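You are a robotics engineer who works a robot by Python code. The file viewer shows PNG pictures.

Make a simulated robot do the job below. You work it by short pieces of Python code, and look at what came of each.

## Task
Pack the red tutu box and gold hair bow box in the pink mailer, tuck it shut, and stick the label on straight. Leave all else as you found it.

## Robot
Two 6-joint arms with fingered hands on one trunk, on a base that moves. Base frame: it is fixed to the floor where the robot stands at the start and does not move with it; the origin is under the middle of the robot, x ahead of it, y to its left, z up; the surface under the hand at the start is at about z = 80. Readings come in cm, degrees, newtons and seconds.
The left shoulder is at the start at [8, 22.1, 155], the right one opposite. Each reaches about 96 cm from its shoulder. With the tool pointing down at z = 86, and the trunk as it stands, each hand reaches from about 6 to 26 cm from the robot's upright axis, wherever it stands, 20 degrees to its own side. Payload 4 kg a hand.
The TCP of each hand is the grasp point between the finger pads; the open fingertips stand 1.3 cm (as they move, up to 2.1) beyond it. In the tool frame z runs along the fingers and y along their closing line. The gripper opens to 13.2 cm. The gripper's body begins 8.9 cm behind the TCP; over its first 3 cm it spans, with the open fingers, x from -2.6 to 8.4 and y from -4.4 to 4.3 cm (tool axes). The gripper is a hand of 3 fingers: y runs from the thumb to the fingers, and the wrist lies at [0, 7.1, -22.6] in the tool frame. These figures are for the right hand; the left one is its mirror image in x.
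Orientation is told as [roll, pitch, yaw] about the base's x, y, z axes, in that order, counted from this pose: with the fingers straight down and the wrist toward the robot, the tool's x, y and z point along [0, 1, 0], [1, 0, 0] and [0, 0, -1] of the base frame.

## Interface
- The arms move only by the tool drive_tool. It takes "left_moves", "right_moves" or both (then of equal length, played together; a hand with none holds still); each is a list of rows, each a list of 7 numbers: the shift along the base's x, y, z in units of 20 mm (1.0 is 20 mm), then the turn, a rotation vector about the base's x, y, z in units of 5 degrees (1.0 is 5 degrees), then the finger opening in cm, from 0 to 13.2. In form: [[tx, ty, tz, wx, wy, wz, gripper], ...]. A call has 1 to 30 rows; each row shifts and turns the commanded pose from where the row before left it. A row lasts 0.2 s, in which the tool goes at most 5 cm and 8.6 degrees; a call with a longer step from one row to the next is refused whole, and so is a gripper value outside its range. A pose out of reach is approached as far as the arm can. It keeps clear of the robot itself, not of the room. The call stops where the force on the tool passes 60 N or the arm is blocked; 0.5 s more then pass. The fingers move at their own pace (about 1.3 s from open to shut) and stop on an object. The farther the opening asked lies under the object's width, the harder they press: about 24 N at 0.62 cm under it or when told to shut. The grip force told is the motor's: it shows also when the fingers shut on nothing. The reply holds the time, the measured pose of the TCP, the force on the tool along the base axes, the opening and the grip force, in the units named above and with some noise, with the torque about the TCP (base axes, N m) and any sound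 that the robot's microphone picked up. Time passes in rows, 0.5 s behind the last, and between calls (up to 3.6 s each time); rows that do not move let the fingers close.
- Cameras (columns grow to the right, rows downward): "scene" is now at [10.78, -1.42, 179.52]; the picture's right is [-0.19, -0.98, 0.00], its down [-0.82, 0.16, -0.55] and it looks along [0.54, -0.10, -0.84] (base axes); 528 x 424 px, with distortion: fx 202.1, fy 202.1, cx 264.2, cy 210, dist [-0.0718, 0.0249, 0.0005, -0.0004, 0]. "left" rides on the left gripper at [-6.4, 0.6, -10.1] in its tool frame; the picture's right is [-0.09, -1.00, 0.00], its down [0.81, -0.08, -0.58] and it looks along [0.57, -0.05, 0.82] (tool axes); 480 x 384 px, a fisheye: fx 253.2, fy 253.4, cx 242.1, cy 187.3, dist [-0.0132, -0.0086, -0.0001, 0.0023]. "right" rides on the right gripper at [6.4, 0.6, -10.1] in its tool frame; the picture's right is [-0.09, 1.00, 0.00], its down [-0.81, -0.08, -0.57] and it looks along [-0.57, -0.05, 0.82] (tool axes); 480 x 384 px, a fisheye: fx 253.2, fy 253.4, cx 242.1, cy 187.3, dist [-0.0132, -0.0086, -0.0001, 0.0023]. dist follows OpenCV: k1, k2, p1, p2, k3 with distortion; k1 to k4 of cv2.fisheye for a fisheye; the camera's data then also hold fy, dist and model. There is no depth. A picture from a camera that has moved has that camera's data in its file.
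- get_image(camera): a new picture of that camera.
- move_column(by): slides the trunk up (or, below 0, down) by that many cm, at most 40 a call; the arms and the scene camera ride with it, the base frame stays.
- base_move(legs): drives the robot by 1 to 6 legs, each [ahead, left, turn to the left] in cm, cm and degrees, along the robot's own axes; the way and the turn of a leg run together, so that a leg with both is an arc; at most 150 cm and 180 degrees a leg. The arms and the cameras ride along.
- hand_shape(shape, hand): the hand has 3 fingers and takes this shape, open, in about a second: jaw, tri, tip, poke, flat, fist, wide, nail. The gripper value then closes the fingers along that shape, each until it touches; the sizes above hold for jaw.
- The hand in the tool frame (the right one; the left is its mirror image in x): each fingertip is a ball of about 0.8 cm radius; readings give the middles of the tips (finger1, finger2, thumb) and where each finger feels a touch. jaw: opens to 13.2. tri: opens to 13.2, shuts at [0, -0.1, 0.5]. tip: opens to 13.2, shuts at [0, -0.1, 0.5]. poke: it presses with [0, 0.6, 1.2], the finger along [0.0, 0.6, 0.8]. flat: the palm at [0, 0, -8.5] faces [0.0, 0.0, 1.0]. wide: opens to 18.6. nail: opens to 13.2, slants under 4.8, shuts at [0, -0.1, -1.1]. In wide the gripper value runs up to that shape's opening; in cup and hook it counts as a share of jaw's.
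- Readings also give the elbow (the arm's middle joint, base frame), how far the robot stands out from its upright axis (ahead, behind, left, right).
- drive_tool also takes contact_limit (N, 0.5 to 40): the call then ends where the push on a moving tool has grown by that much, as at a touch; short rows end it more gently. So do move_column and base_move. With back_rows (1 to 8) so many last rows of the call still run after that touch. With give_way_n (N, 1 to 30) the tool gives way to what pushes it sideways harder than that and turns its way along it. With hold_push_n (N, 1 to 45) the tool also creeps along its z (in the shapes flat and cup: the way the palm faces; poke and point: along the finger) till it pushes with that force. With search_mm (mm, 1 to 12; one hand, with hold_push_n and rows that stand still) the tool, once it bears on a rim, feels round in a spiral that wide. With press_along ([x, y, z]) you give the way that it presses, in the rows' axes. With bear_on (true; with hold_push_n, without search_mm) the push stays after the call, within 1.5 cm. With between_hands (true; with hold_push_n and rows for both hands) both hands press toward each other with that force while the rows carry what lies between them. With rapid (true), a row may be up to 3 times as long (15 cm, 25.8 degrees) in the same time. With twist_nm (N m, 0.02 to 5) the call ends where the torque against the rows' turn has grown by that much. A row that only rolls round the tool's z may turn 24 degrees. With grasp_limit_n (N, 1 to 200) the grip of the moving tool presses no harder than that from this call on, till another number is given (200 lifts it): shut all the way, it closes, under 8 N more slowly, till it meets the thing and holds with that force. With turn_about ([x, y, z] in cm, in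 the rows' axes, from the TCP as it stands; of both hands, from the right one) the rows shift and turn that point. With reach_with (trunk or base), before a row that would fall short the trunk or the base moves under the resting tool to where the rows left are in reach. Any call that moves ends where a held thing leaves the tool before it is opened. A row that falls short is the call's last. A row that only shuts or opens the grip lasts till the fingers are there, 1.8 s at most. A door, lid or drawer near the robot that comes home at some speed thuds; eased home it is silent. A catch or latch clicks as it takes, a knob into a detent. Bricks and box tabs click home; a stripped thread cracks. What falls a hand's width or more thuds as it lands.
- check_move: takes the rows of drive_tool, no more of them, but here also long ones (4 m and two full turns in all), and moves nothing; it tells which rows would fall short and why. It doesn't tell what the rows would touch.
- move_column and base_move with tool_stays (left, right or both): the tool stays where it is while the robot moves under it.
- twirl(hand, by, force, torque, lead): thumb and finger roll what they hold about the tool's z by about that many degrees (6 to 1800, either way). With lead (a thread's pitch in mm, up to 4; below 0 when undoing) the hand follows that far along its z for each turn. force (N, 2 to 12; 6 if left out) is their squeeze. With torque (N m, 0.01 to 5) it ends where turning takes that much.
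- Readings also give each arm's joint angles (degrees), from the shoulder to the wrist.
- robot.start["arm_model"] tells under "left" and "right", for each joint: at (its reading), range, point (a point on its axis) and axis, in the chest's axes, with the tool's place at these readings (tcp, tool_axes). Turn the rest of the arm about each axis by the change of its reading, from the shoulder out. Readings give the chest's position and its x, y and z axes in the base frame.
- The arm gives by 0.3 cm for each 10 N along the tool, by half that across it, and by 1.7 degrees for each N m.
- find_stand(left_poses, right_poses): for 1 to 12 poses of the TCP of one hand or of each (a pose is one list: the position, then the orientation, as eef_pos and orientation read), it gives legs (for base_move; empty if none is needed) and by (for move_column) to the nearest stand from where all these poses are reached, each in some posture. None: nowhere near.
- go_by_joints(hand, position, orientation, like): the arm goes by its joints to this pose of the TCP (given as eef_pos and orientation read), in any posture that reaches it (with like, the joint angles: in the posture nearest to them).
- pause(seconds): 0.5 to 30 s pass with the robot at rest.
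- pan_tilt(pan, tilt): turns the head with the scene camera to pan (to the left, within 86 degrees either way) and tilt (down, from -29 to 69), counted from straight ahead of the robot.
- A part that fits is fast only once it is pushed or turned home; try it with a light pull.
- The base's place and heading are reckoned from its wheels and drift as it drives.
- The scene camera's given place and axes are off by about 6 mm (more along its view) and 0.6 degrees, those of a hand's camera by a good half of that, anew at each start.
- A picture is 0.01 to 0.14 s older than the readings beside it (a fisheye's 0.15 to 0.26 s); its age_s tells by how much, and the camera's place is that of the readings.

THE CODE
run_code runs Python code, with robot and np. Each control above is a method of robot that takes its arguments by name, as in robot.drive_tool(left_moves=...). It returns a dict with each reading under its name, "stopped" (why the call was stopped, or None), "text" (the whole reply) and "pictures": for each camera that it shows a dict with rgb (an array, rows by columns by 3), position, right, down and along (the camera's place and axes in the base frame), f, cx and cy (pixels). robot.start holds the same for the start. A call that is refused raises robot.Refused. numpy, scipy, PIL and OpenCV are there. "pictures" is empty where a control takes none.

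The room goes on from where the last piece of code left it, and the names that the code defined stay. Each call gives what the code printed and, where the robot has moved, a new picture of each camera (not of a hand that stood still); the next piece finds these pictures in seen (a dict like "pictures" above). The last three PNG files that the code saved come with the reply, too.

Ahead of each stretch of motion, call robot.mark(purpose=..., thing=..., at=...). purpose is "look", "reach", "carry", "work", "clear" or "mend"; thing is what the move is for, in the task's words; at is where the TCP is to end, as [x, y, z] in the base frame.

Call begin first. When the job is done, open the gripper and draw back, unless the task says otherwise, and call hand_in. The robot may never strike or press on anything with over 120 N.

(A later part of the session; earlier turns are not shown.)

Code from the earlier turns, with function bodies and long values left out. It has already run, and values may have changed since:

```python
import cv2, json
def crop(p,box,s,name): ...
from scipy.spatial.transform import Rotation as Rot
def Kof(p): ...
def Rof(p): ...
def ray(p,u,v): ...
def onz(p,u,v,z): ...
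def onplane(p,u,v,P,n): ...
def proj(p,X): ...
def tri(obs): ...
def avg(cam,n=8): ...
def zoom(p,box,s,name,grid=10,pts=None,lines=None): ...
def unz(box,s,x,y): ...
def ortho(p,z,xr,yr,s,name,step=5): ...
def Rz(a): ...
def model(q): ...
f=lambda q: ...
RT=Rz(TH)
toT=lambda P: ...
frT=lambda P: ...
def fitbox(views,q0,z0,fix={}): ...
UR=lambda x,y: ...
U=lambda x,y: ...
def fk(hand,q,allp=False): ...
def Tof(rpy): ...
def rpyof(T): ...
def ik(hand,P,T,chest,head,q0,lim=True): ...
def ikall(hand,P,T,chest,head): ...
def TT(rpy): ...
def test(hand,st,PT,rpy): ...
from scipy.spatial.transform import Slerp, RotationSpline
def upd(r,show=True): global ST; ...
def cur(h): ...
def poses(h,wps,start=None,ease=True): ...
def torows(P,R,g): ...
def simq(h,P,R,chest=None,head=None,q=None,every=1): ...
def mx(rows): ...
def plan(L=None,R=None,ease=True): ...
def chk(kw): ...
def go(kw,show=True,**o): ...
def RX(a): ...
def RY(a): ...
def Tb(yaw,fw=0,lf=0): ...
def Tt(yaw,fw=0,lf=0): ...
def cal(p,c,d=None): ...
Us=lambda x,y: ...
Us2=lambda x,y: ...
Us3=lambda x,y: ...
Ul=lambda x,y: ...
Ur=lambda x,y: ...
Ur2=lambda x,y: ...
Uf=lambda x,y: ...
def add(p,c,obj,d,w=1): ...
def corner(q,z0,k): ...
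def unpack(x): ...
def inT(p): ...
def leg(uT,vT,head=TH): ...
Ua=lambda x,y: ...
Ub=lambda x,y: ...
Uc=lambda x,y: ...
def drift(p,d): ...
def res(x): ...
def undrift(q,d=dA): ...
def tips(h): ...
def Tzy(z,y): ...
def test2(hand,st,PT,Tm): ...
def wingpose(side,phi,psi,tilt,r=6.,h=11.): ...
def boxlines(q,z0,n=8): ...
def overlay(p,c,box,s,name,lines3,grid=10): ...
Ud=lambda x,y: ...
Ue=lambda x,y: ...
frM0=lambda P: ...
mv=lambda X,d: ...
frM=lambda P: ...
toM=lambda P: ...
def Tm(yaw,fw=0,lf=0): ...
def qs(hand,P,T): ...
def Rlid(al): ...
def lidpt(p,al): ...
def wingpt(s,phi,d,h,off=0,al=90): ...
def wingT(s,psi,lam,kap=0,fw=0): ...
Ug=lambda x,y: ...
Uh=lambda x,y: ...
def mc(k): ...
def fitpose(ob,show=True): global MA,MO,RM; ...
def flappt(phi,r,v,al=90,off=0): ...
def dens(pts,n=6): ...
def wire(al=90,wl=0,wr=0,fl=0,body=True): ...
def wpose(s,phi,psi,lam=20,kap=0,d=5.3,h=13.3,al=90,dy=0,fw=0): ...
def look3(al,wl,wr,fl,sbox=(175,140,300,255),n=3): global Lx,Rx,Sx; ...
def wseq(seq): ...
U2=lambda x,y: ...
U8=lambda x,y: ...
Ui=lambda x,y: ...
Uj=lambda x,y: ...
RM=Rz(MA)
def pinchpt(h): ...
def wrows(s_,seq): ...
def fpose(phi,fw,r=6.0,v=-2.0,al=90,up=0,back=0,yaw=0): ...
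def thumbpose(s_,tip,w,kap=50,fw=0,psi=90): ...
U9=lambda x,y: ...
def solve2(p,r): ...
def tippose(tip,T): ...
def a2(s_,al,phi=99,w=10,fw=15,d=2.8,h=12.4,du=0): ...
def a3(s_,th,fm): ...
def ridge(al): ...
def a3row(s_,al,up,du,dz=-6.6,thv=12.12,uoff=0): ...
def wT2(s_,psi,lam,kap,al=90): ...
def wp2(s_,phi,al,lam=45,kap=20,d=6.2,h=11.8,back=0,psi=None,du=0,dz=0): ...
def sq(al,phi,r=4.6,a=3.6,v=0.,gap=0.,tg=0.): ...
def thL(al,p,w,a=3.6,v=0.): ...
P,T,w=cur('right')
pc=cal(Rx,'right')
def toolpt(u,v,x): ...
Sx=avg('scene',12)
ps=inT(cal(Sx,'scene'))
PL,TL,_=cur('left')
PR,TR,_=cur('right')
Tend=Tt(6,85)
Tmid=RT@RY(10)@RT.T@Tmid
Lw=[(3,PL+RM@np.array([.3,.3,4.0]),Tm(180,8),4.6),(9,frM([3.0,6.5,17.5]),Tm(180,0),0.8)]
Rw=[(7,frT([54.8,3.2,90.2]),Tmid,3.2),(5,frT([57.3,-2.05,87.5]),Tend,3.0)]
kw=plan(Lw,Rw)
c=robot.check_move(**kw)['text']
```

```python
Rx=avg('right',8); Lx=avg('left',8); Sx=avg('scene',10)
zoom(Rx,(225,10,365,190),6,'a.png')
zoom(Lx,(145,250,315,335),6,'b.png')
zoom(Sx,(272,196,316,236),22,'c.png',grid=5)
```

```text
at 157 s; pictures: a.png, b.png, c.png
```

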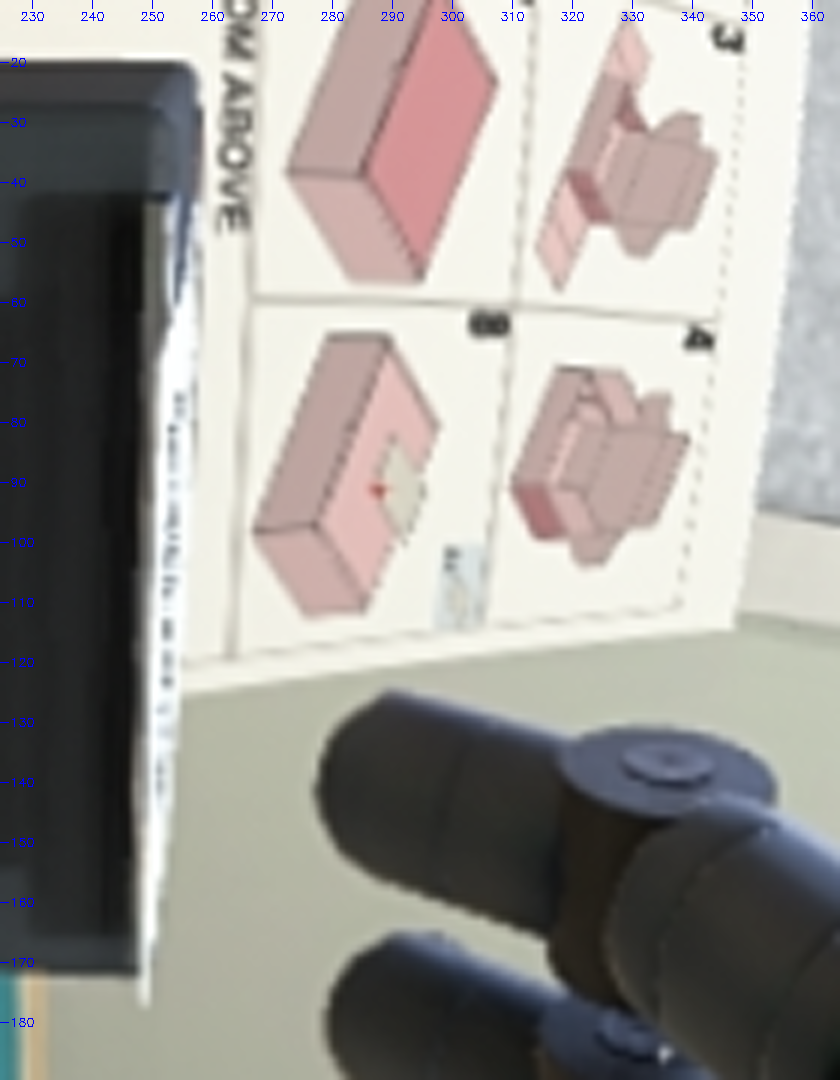

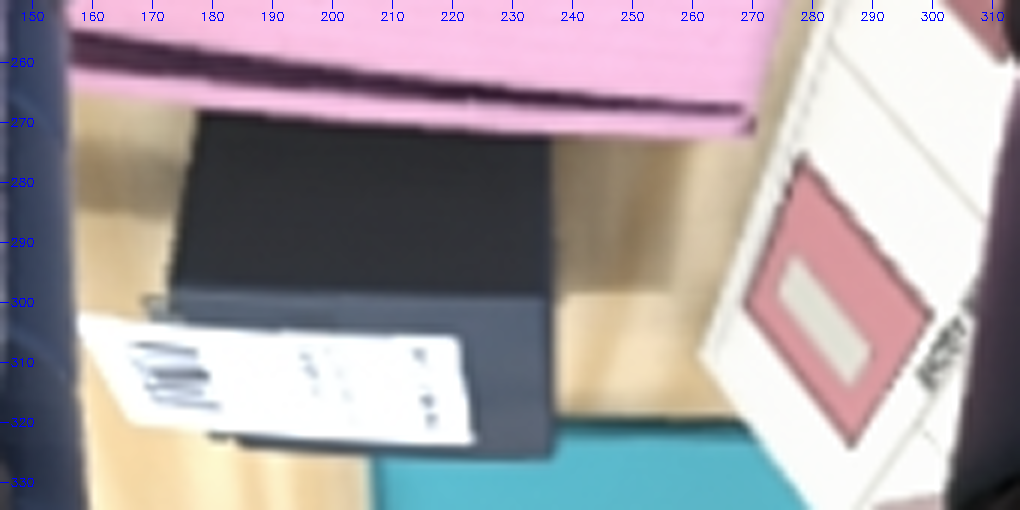

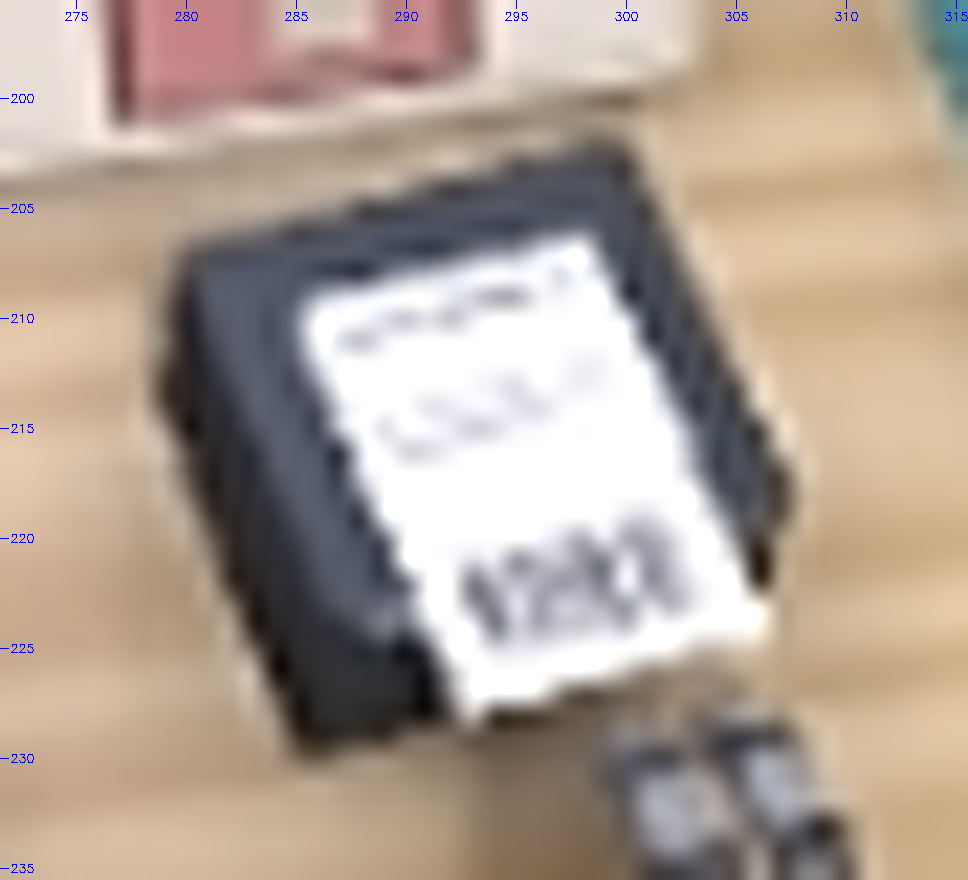

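```python
Z=lambda x,y,x0,y0,s:((x+.5)/s-.5+x0,(y+.5)/s-.5+y0)
cR,cL,cS=cal(Rx,'right'),cal(Lx,'left'),cal(Sx,'scene')
obs={'fl':[(cR,*Z(160,352,225,10,6)),(cL,*Z(76,313,145,250,6)),(cS,*Z(466,728,272,196,22))],
     'fr':[(cR,*Z(144,1008,225,10,6)),(cL,*Z(128,421,145,250,6)),(cS,*Z(772,632,272,196,22))],
     'bl':[(cR,*Z(197,195,225,10,6)),(cL,*Z(459,338,145,250,6)),(cS,*Z(295,297,272,196,22))],
     'br':[(cL,*Z(474,444,145,250,6)),(cS,*Z(594,228,272,196,22))]}
LC={}
for k,o in obs.items():
    X,e=tri(o); LC[k]=toT(X); print(k,toT(X),np.round(e,2), 'R+S' , toT(tri([o[0],o[-1]])[0]))
print('right cam at',toT(cR['position']))
for k in ('fl','fr'):
    print(k,[toT(onplane(cR,*obs[k][0][1:],frT([u,0,0]),RT[:,0])) for u in (LC[k][0],)])
# card
und=lambda x,y:(lambda d:(cL['right']@d/(cL['along']@d),cL['down']@d/(cL['along']@d)))(ray(cL,*Z(x,y,145,250,6)))
src=np.float32([und(803,155),und(745,300),und(852,447),und(933,313)]); dst=np.float32([[-8.75,12.8],[-8.75,-12.8],[8.75,-12.8],[8.75,12.8]])
H=cv2.getPerspectiveTransform(src,dst)
print(cv2.perspectiveTransform(np.float32([[und(792,256),und(778,293),und(850,388),und(872,355)]]),H).round(2))
zoom(Lx,(85,25,335,285),4,'a.png')
zoom(Sx,(204,196,272,252),15,'b.png',grid=5)
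zoom(Lx,(262,268,306,330),16,'c.png',grid=5)
```

```text
fl [61.02  2.27 87.35] [0.27 0.33 0.36] R+S [60.49  2.38 87.64]
fr [61.84 -5.14 87.49] [0.2  0.12 0.23] R+S [61.69 -5.08 87.62]
bl [72.61  3.42 87.49] [0.15 0.17 0.08] R+S [72.49  3.4  87.64]
br [73.39 -4.41 87.26] [0.04 0.04] R+S [73.39 -4.41 87.26]
right cam at [47.58  4.18 88.19]
fl [array([61.02,  2.34, 87.61])]
fr [array([61.84, -4.95, 87.61])]
[[[-5.74  0.28]
  [-5.53 -6.26]
  [ 5.63 -6.1 ]
  [ 5.9   0.81]]]
at 157 s; pictures: a.png, b.png, c.png
```

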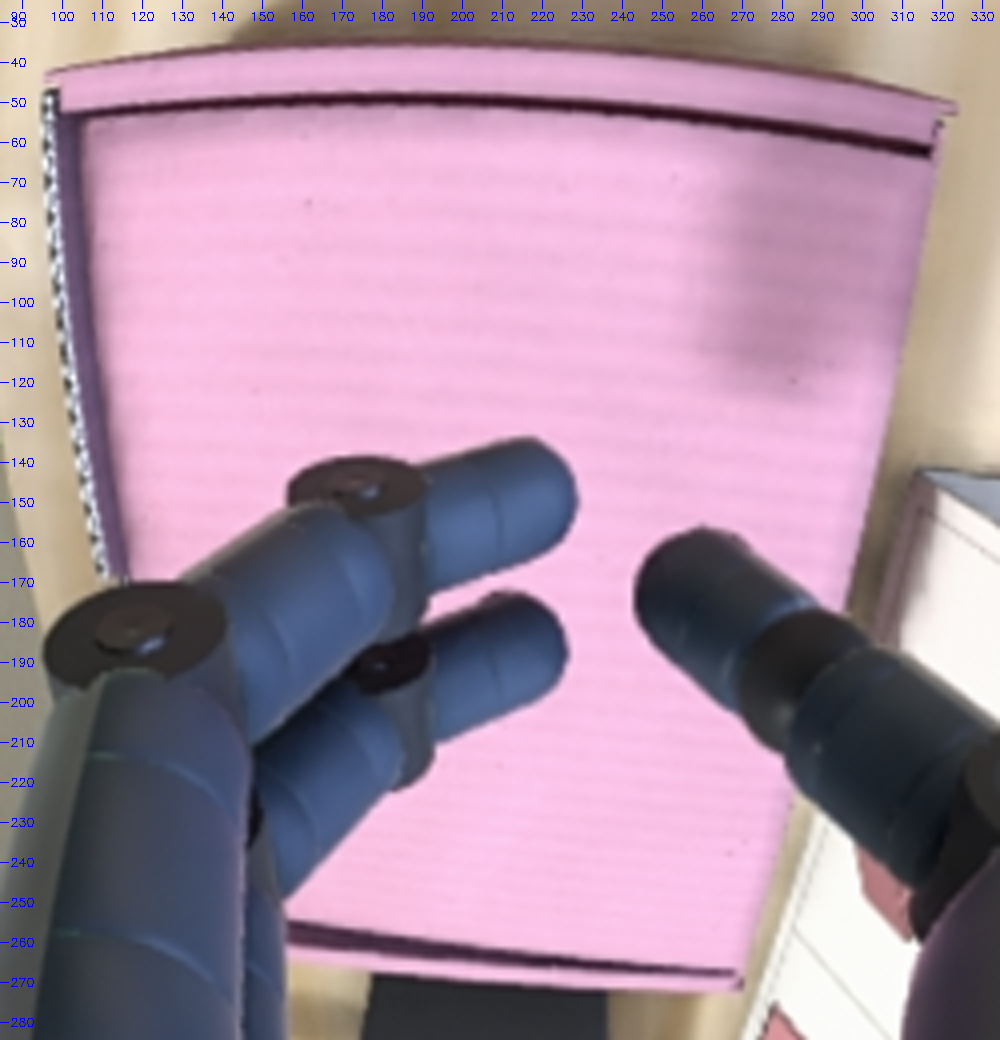

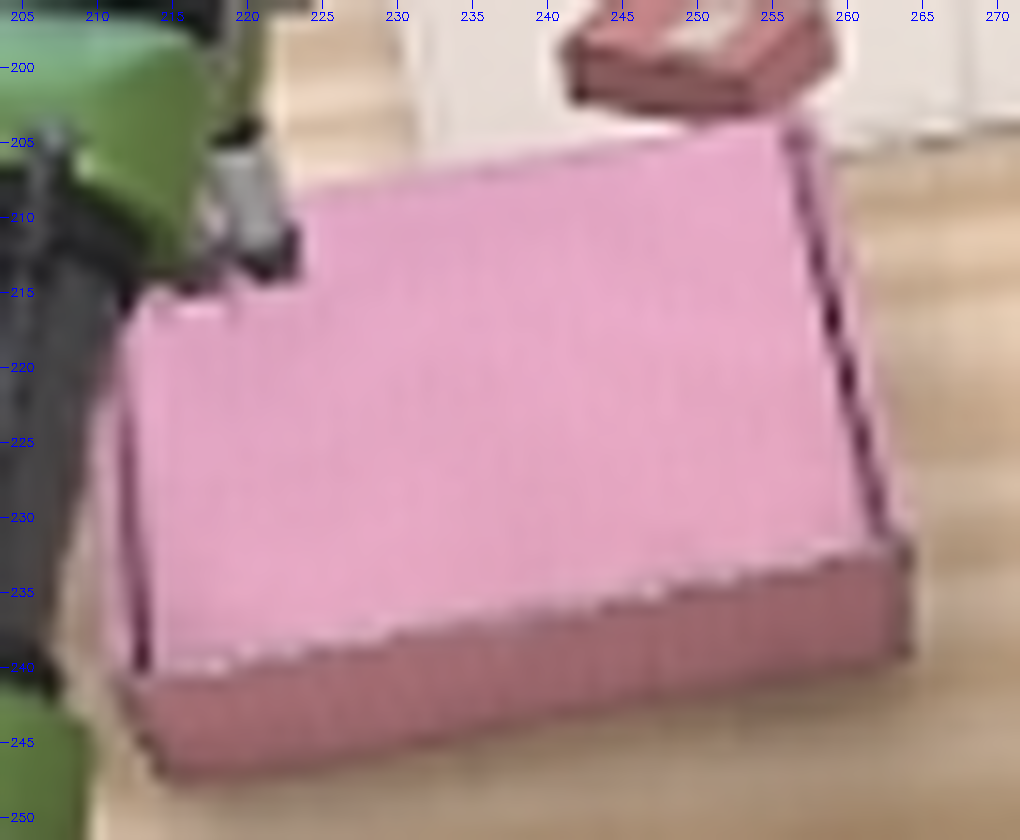

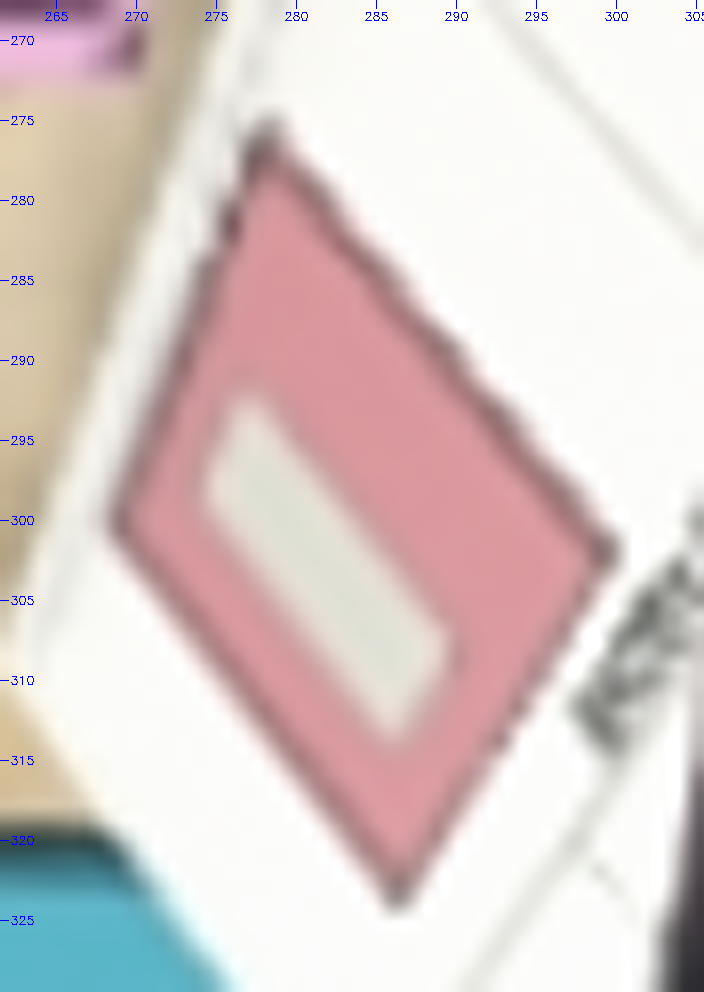

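```python
fitpose([(Lx,'left',mc('ftl'),Z(42,78,85,25,4)),(Lx,'left',mc('btl'),Z(958,103,85,25,4)),(Lx,'left',mc('btr'),Z(742,992,85,25,4)),
         (Sx,'scene',mc('fbl'),Z(160,782,204,196,15)),(Sx,'scene',mc('fbr'),Z(912,660,204,196,15)),(Sx,'scene',mc('ftr'),Z(912,545,204,196,15)),(Sx,'scene',mc('btr'),Z(810,112,204,196,15))])
Pg=frT([62.25,-1.3,87.66])
Rw=[(5,Pg,Tt(5.9,86),1.8)]
kw=plan(None,Rw)
print(mx(kw['right_moves']))
robot.mark(purpose='reach',thing='label',at=list(map(float,Pg)))
kw['right_moves']+=[[0,0,0,0,0,0,0]]
r=go(kw,grasp_limit_n=6)
print(toT(tips('right')))
look3(None,0,0,0,sbox=(265,190,335,260))
```

```text
shift T [ 0.55 -0.13] turn 0.43 now [69.49 29.51 79.89] 0.79 res [ 1.2 -0.7 -1.5  0.8  0.3 -1.5  1.   0.4 -0.  -0.3  0.1 -0.4  0.3 -0.6]
(np.float64(1.23), np.float64(0.24))
t 159.6 stopped: None
  left T [72.02 36.26 97.46] rpyT [   0.2    0.4 -179.6] F [0.1  0.02 1.  ] w 0.81 g 0.1 q [ -14.   22.   74.  -11.  -56. -162.]
  right T [62.32 -1.17 87.63] rpyT [-56.4 -83.1  56.6] F [1.17 0.3  0.3 ] w 0.05 g 5.9 q [ 12.  -8.  69.  19. -15. -31.]
  right_touch: [[1.19, 0.21, 0.52], [-1.06, -0.07, 0.44], [-0.11, 0.0, 0.25]] | right joints allow a turn about the tool's z of: [100.0, 0.0] | robot x, y, heading: [10.81, 25.91, -9.7] | chest position: [11.02, 25.38, 153.93]
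[[62.78  0.03 88.23]
 [62.93 -2.34 88.32]
 [62.64 -1.22 86.87]]
at 160 s; pictures: scene, right, a.png, b.png, c.png
```

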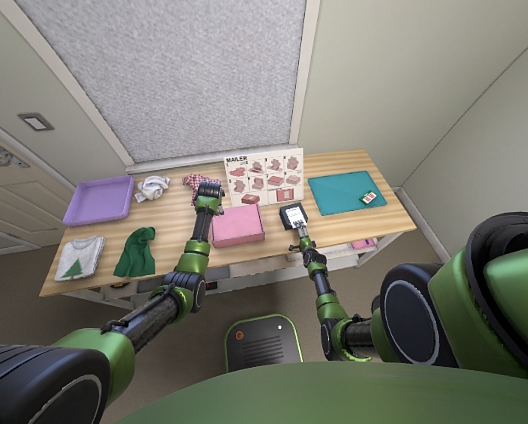

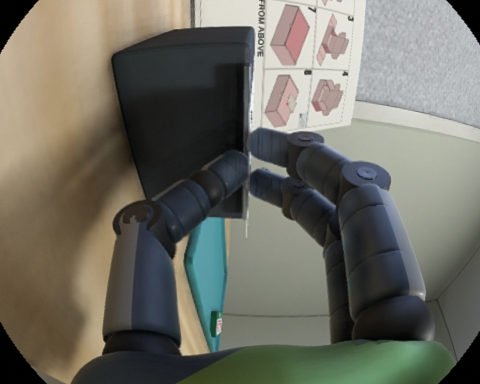

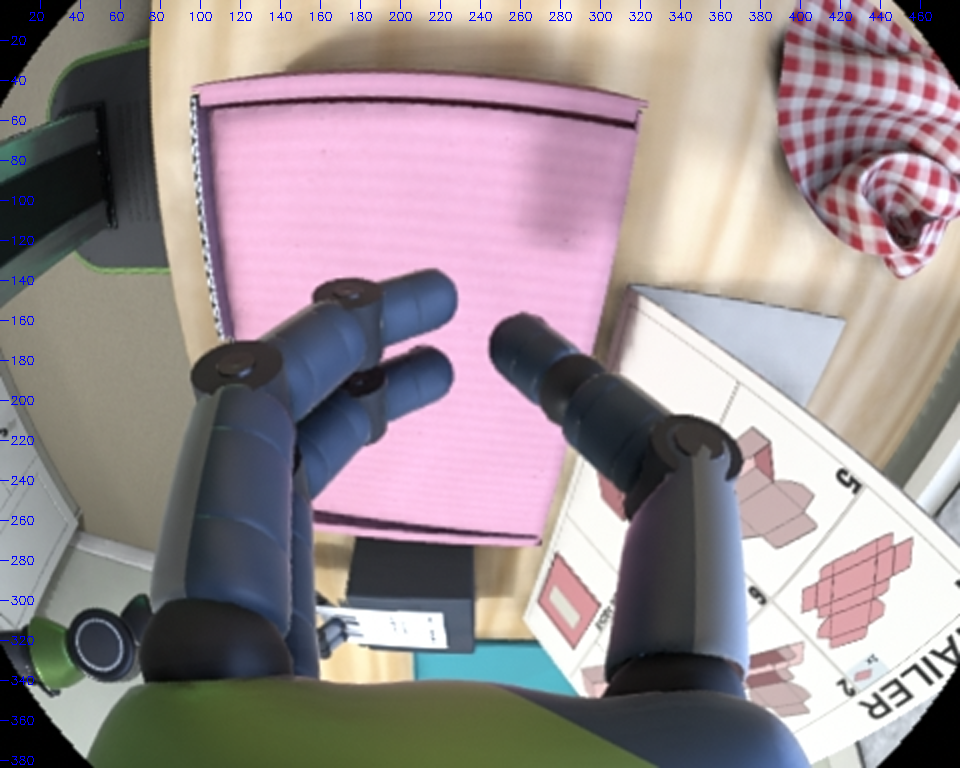

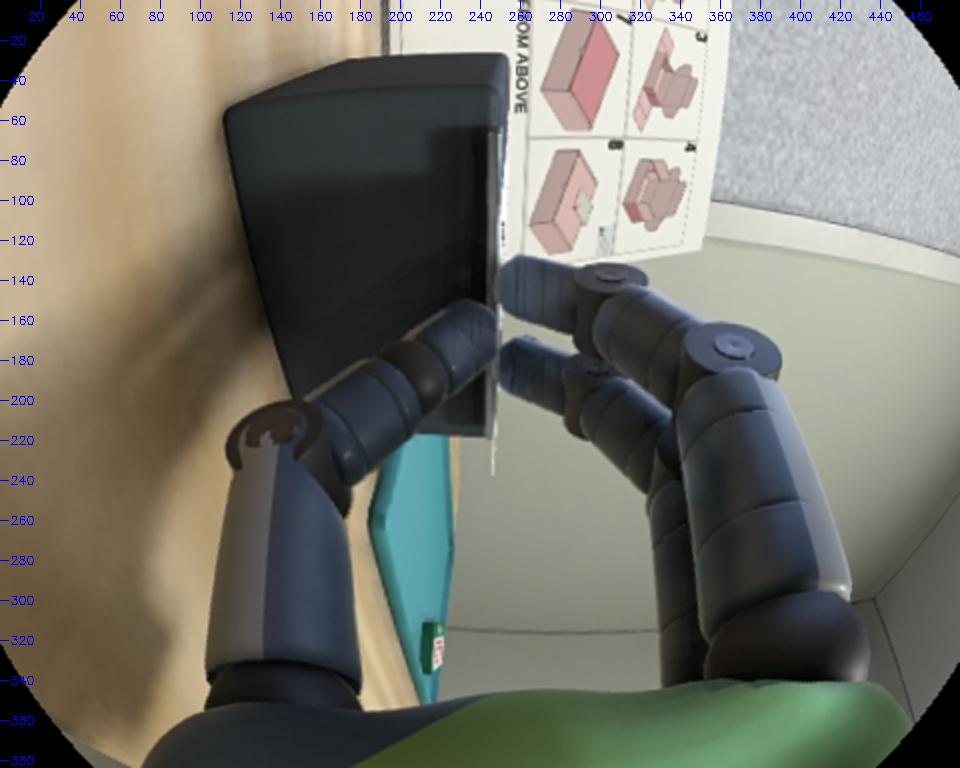

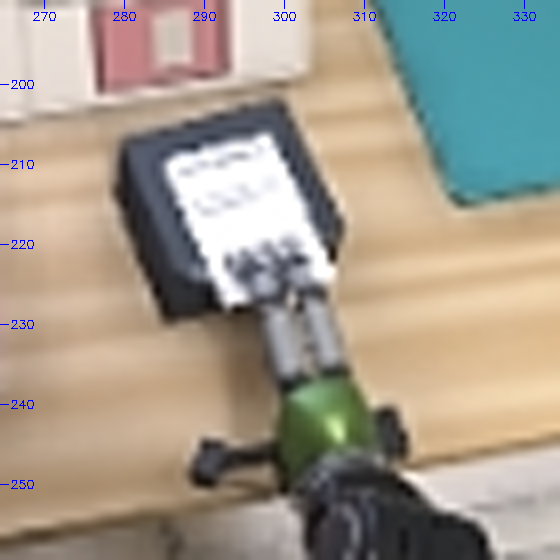

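```python
PR,TR,_=cur('right')
Pe=PR+RT@np.array([-1.5,-.15,3.6])
Rw=[(8,Pe,TR,0)]
kw=plan(None,Rw)
robot.mark(purpose='carry',thing='label',at=list(map(float,Pe)))
r=go(kw,contact_limit=5)
look3(None,0,0,0,sbox=(265,190,335,260))
zoom(Lx,(120,270,260,345),7,'a.png')
```

```text
t 162.0 stopped: None
  left T [72.01 36.26 97.46] rpyT [   0.2    0.4 -179.6] F [ 0.22 -0.67 -0.9 ] w 0.81 g 0.2 q [ -14.   22.   74.  -11.  -56. -162.]
  right T [60.73 -1.38 91.13] rpyT [-55.8 -83.   56. ] F [0.25 0.35 1.2 ] w 0.0 g 6.2 q [ 13. -14.  81.  15. -22. -28.]
  right_touch: [[0.97, 0.13, 0.36], [-1.1, -0.15, 0.42], [-0.07, 0.02, 0.4]] | right joints allow a turn about the tool's z of: [160.0, 0.0] | robot x, y, heading: [10.8, 25.91, -9.7] | chest position: [10.99, 25.38, 153.93]
at 162 s; pictures: scene, right, b.png, c.png, a.png
```

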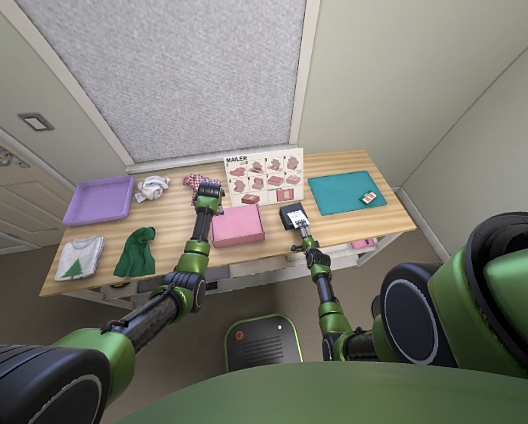

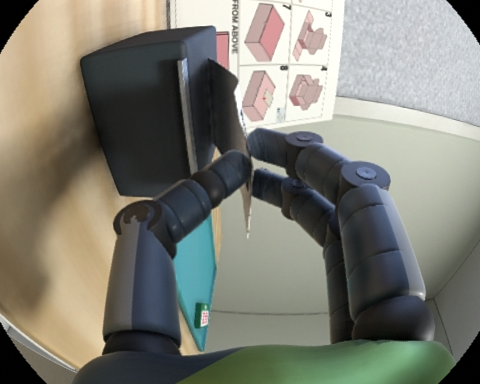

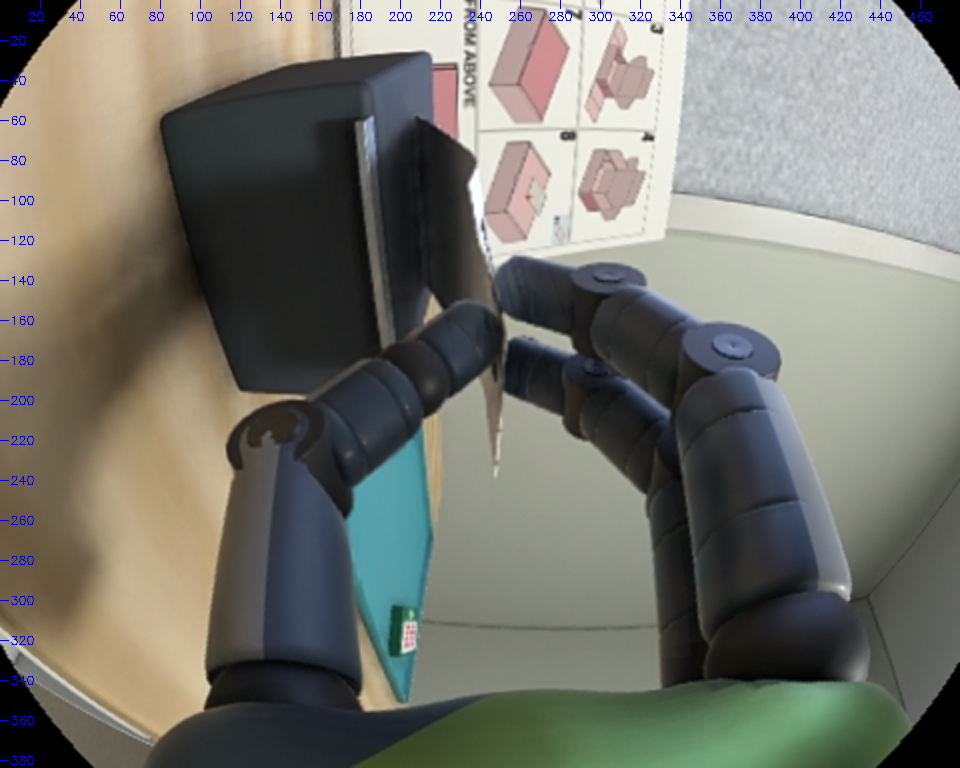

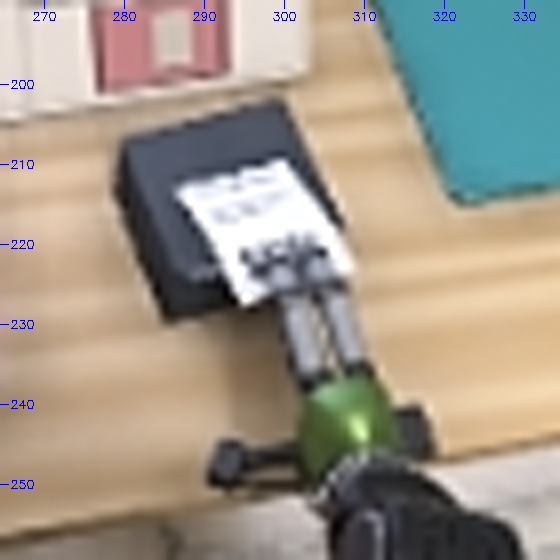

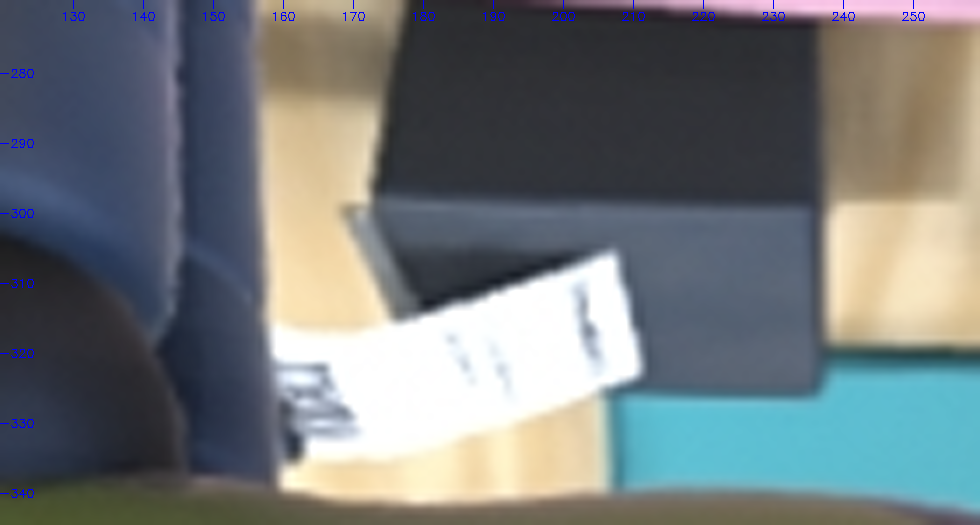

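```python
PR,TR,_=cur('right')
Ph=frM([-4.6,-2.5,20.0])
Rw=[(5,frT([61.0,1.0,98.6]),Tt(5,87),0),(4,frT([62.5,11.5,100.8]),Tt(3,88),0),(7,Ph,Tm(0,88),0)]
kw=plan(None,Rw)
print(mx(kw['right_moves']))
simq('right',*poses('right',Rw)[:2],every=2)
c=robot.check_move(**kw)['text']; print(c[:60])
if 'fall short' not in c:
    robot.mark(purpose='carry',thing='label',at=list(map(float,Ph)))
    kw['right_moves']+=[[0,0,0,0,0,0,0]]
    r=go(kw)
    look3(None,0,0,0,sbox=(195,175,300,280))
```

```text
(np.float64(3.58), np.float64(0.61))
0 [ 12. -13.  80.  15. -21. -27.] 0.0
2 [ 12. -15.  86.  12. -26. -23.] 0.0
4 [  9. -17.  94.   7. -30. -17.] 0.0
6 [  4. -18.  98.   1. -33.  -7.] 0.0
8 [-10. -17.  99. -16. -36.  17.] 0.0
10 [-21. -14.  96. -26. -40.  33.] 0.0
12 [-28. -10.  93. -32. -44.  42.] 0.0
14 [-35.  -5.  88. -35. -46.  50.] 0.0
16 [-38.  -2.  83. -37. -47.  54.] 0.0
every row is in reach
right fingertips at the last pose, as 
t 166.0 stopped: None
  left T [71.99 36.3  97.45] rpyT [   0.2    0.4 -179.6] F [ 0.3   0.05 -0.4 ] w 0.81 g 0.0 q [ -14.   22.   74.  -11.  -56. -162.]
  right T [64.76 26.94 99.89] rpyT [  0.6 -88.    0.1] F [-0.01  1.22  0.7 ] w 0.0 g 5.7 q [-38.  -2.  84. -38. -47.  55.]
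  right_touch: [[1.02, 0.15, 0.38], [-0.98, -0.06, 0.4], [-0.07, 0.05, 0.36]] | right joints allow a turn about the tool's z of: [50.0, -200.0] | robot x, y, heading: [10.8, 25.91, -9.7] | chest position: [11.03, 25.44, 153.92]
at 166 s; pictures: scene, right, a.png, b.png, c.png
```

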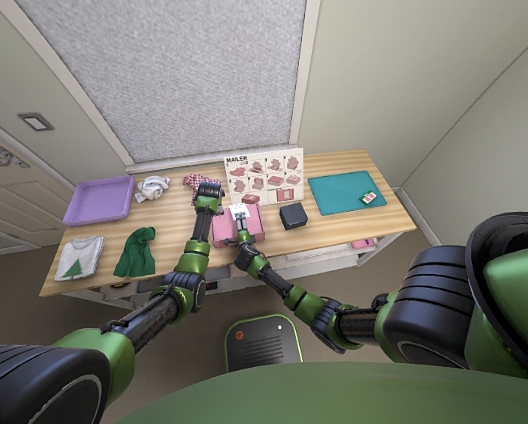

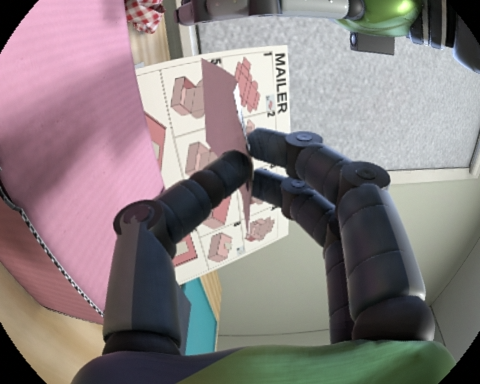

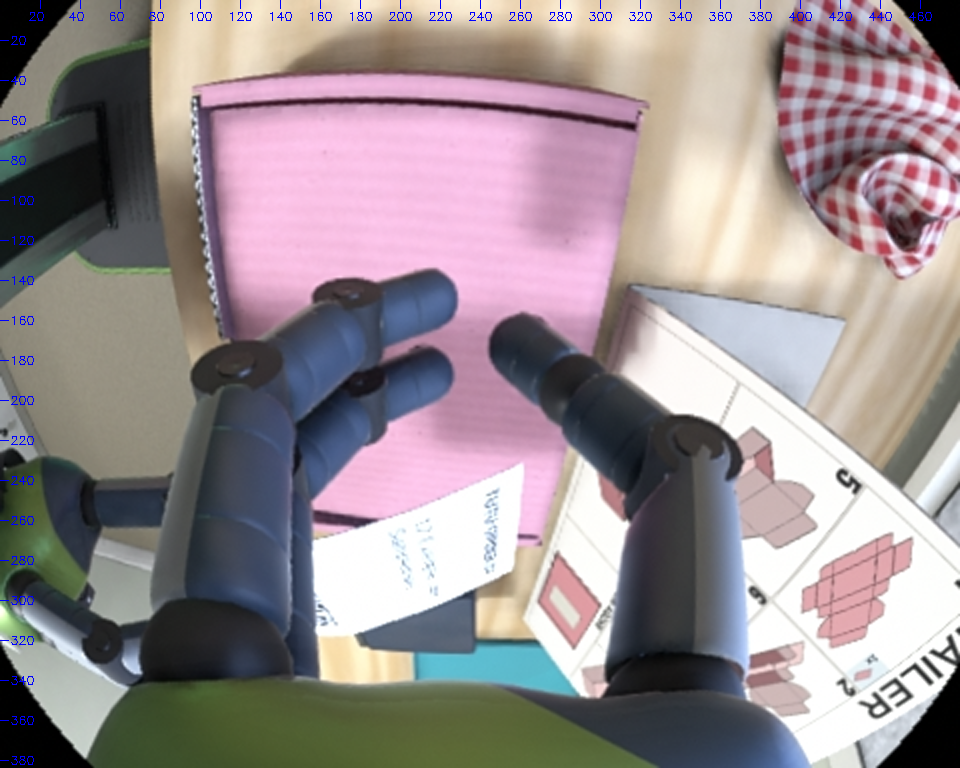

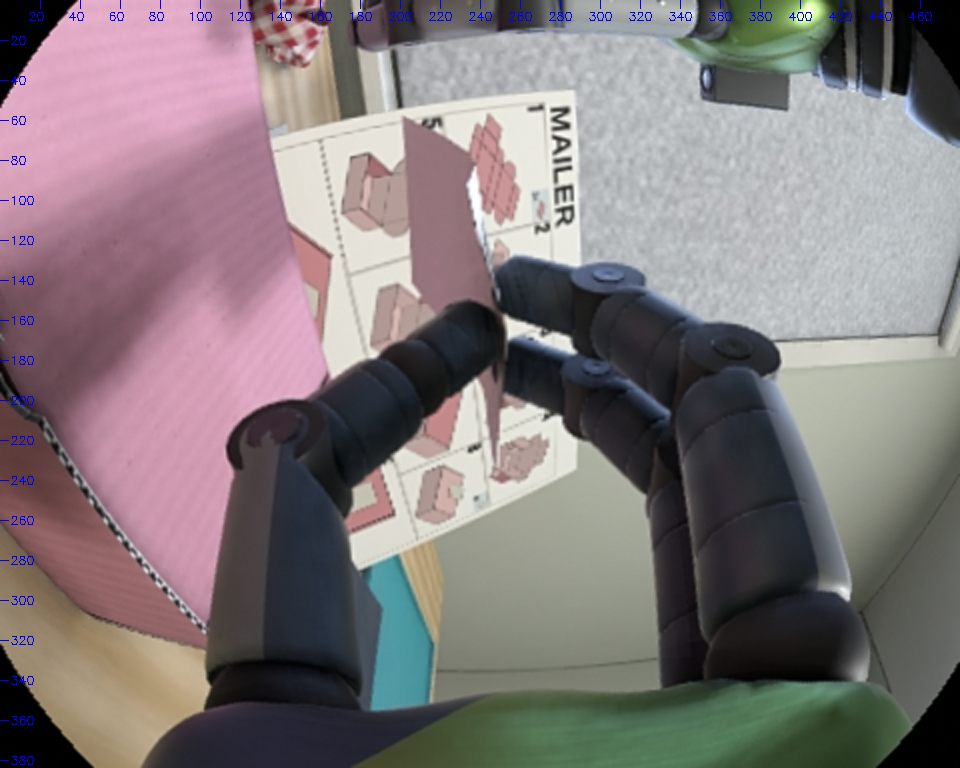

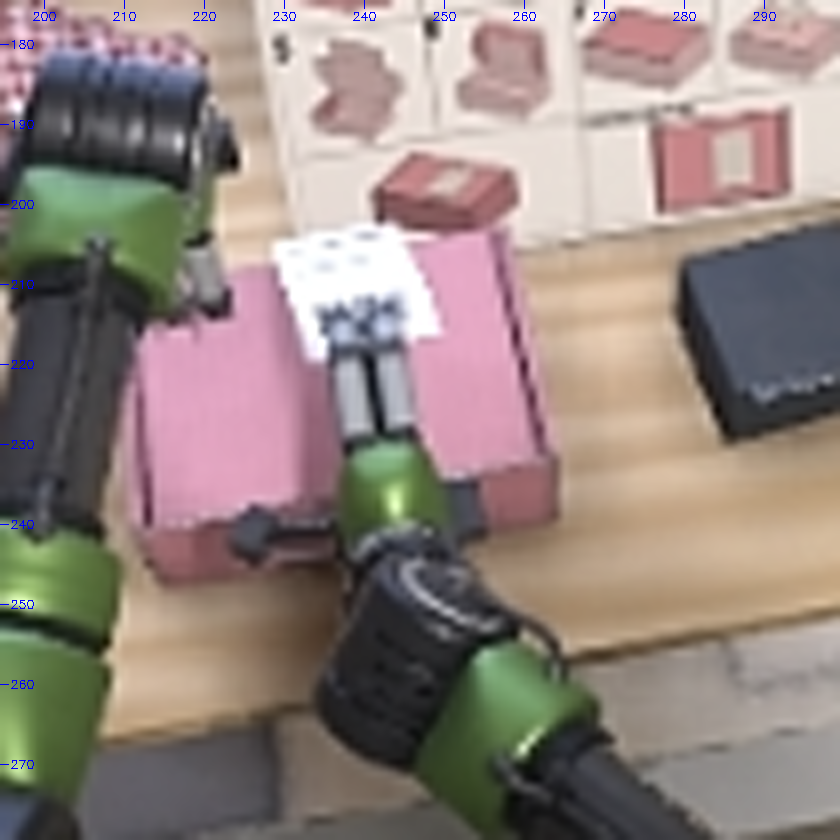

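```python
Rx=avg('right',6); Lx=avg('left',6); Sx=avg('scene',10)
zoom(Rx,(180,45,280,245),5,'a.png')
zoom(Lx,(145,220,280,330),7,'b.png')
zoom(Sx,(222,196,256,226),28,'c.png',grid=5)
```

```text
at 166 s; pictures: a.png, b.png, c.png
```

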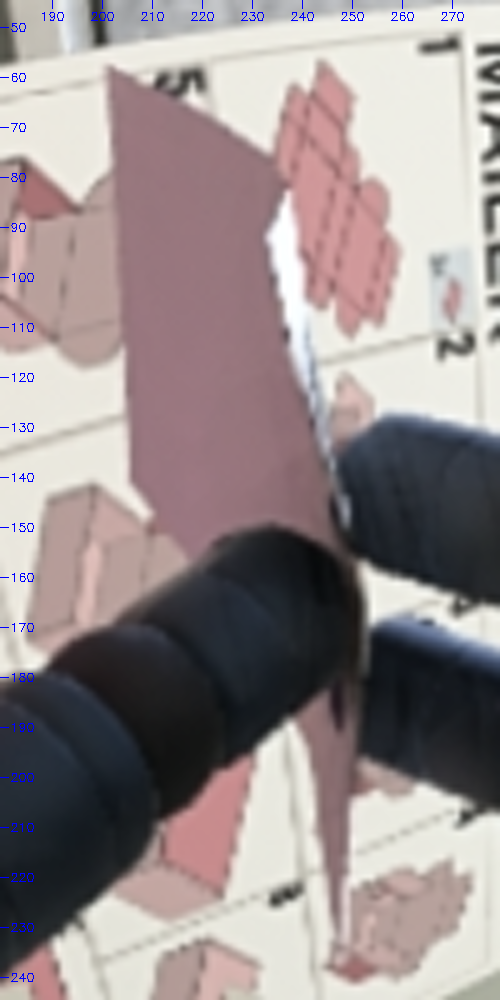

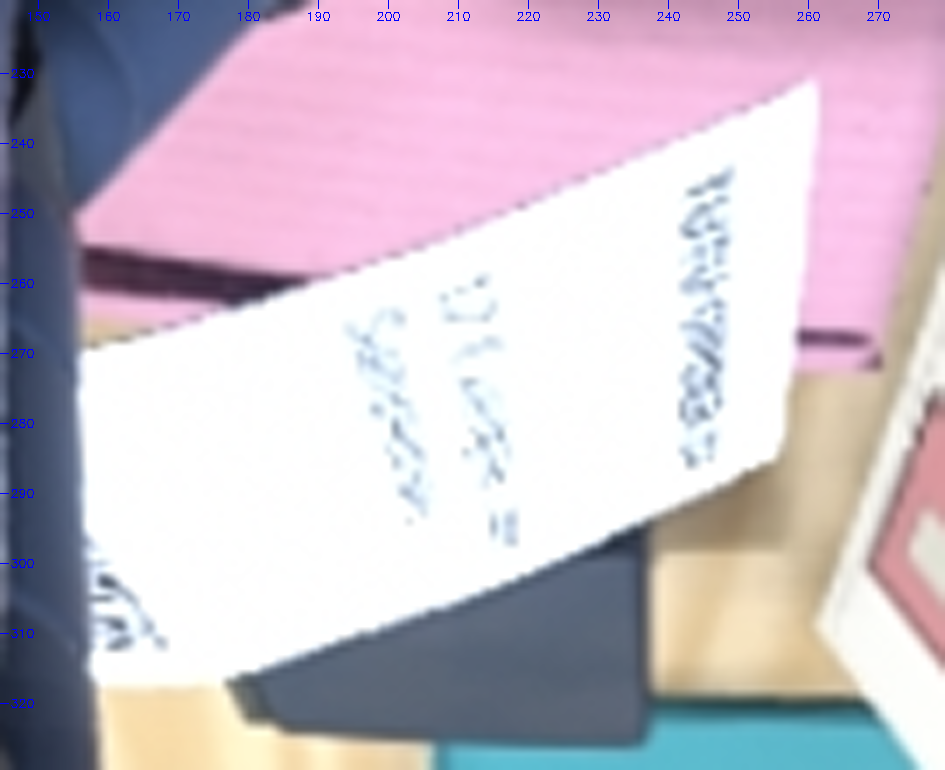

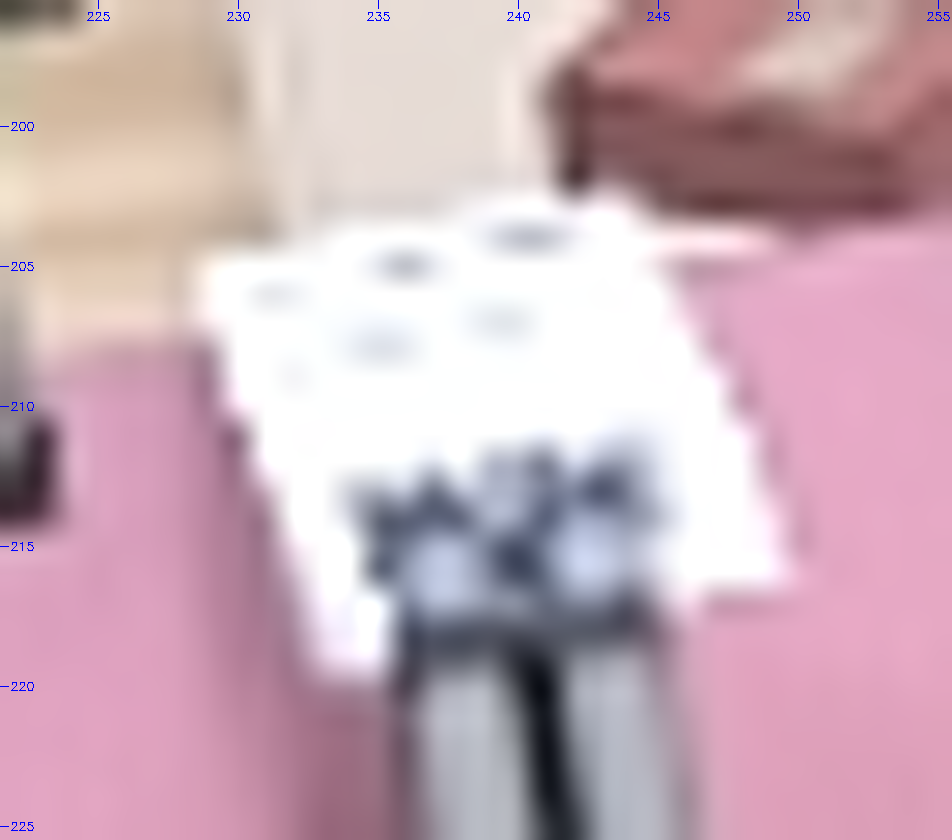

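```python
cR,cL,cS=cal(Rx,'right'),cal(Lx,'left'),cal(Sx,'scene')
obs={'bl':[(cR,*Z(106,63,180,45,5)),(cL,*Z(821,77,145,220,7)),(cS,*Z(192,258,222,196,28))],
     'br':[(cR,*Z(131,482,180,45,5)),(cL,*Z(783,456,145,220,7)),(cS,*Z(635,185,222,196,28))],
     'fl':[(cR,*Z(264,237,180,45,5)),(cS,*Z(315,688,222,196,28))],
     'fr':[(cR,*Z(337,972,180,45,5)),(cS,*Z(805,590,222,196,28))]}
P,T,_=cur('right'); LT={}
for k,o in obs.items():
    X,e=tri(o); print(k,toM(X),np.round(e,2),'2cam',toM(tri(o[:2])[0]),'tool',np.round(T.T@(X-P),2)); LT[k]=T.T@(X-P)
print(toM(P),toM(tips('right')))
# lid plane: mailer edges as the right camera sees them
overlay(Rx,'right',(0,0,480,384),2,'b.png',wire(0,90,90,90)[:3],20)
overlay(Lx,'left',(0,0,480,384),2,'a.png',wire(0,90,90,90)[:3],20)
```

```text
bl [ 4.84  2.22 16.87] [0.14 0.12 0.05] 2cam [ 4.88  2.23 16.88] tool [ 4.74 -2.8   9.71]
br [ 5.56 -5.37 16.01] [0.18 0.1  0.18] 2cam [ 5.56 -5.22 16.1 ] tool [-2.84 -3.62 10.46]
fl [-5.81  1.27 19.95] [0.33 0.33] 2cam [-5.81  1.27 19.95] tool [ 3.78 -0.09 -1.05]
fr [-5.24 -6.71 19.74] [0.31 0.31] 2cam [-5.24 -6.71 19.74] tool [-4.2  -0.27 -0.46]
[-4.76 -2.51 20.  ] [[-4.24 -1.25 20.7 ]
 [-4.19 -3.75 20.59]
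 [-4.48 -2.5  19.27]]
at 166 s; pictures: b.png, a.png
```

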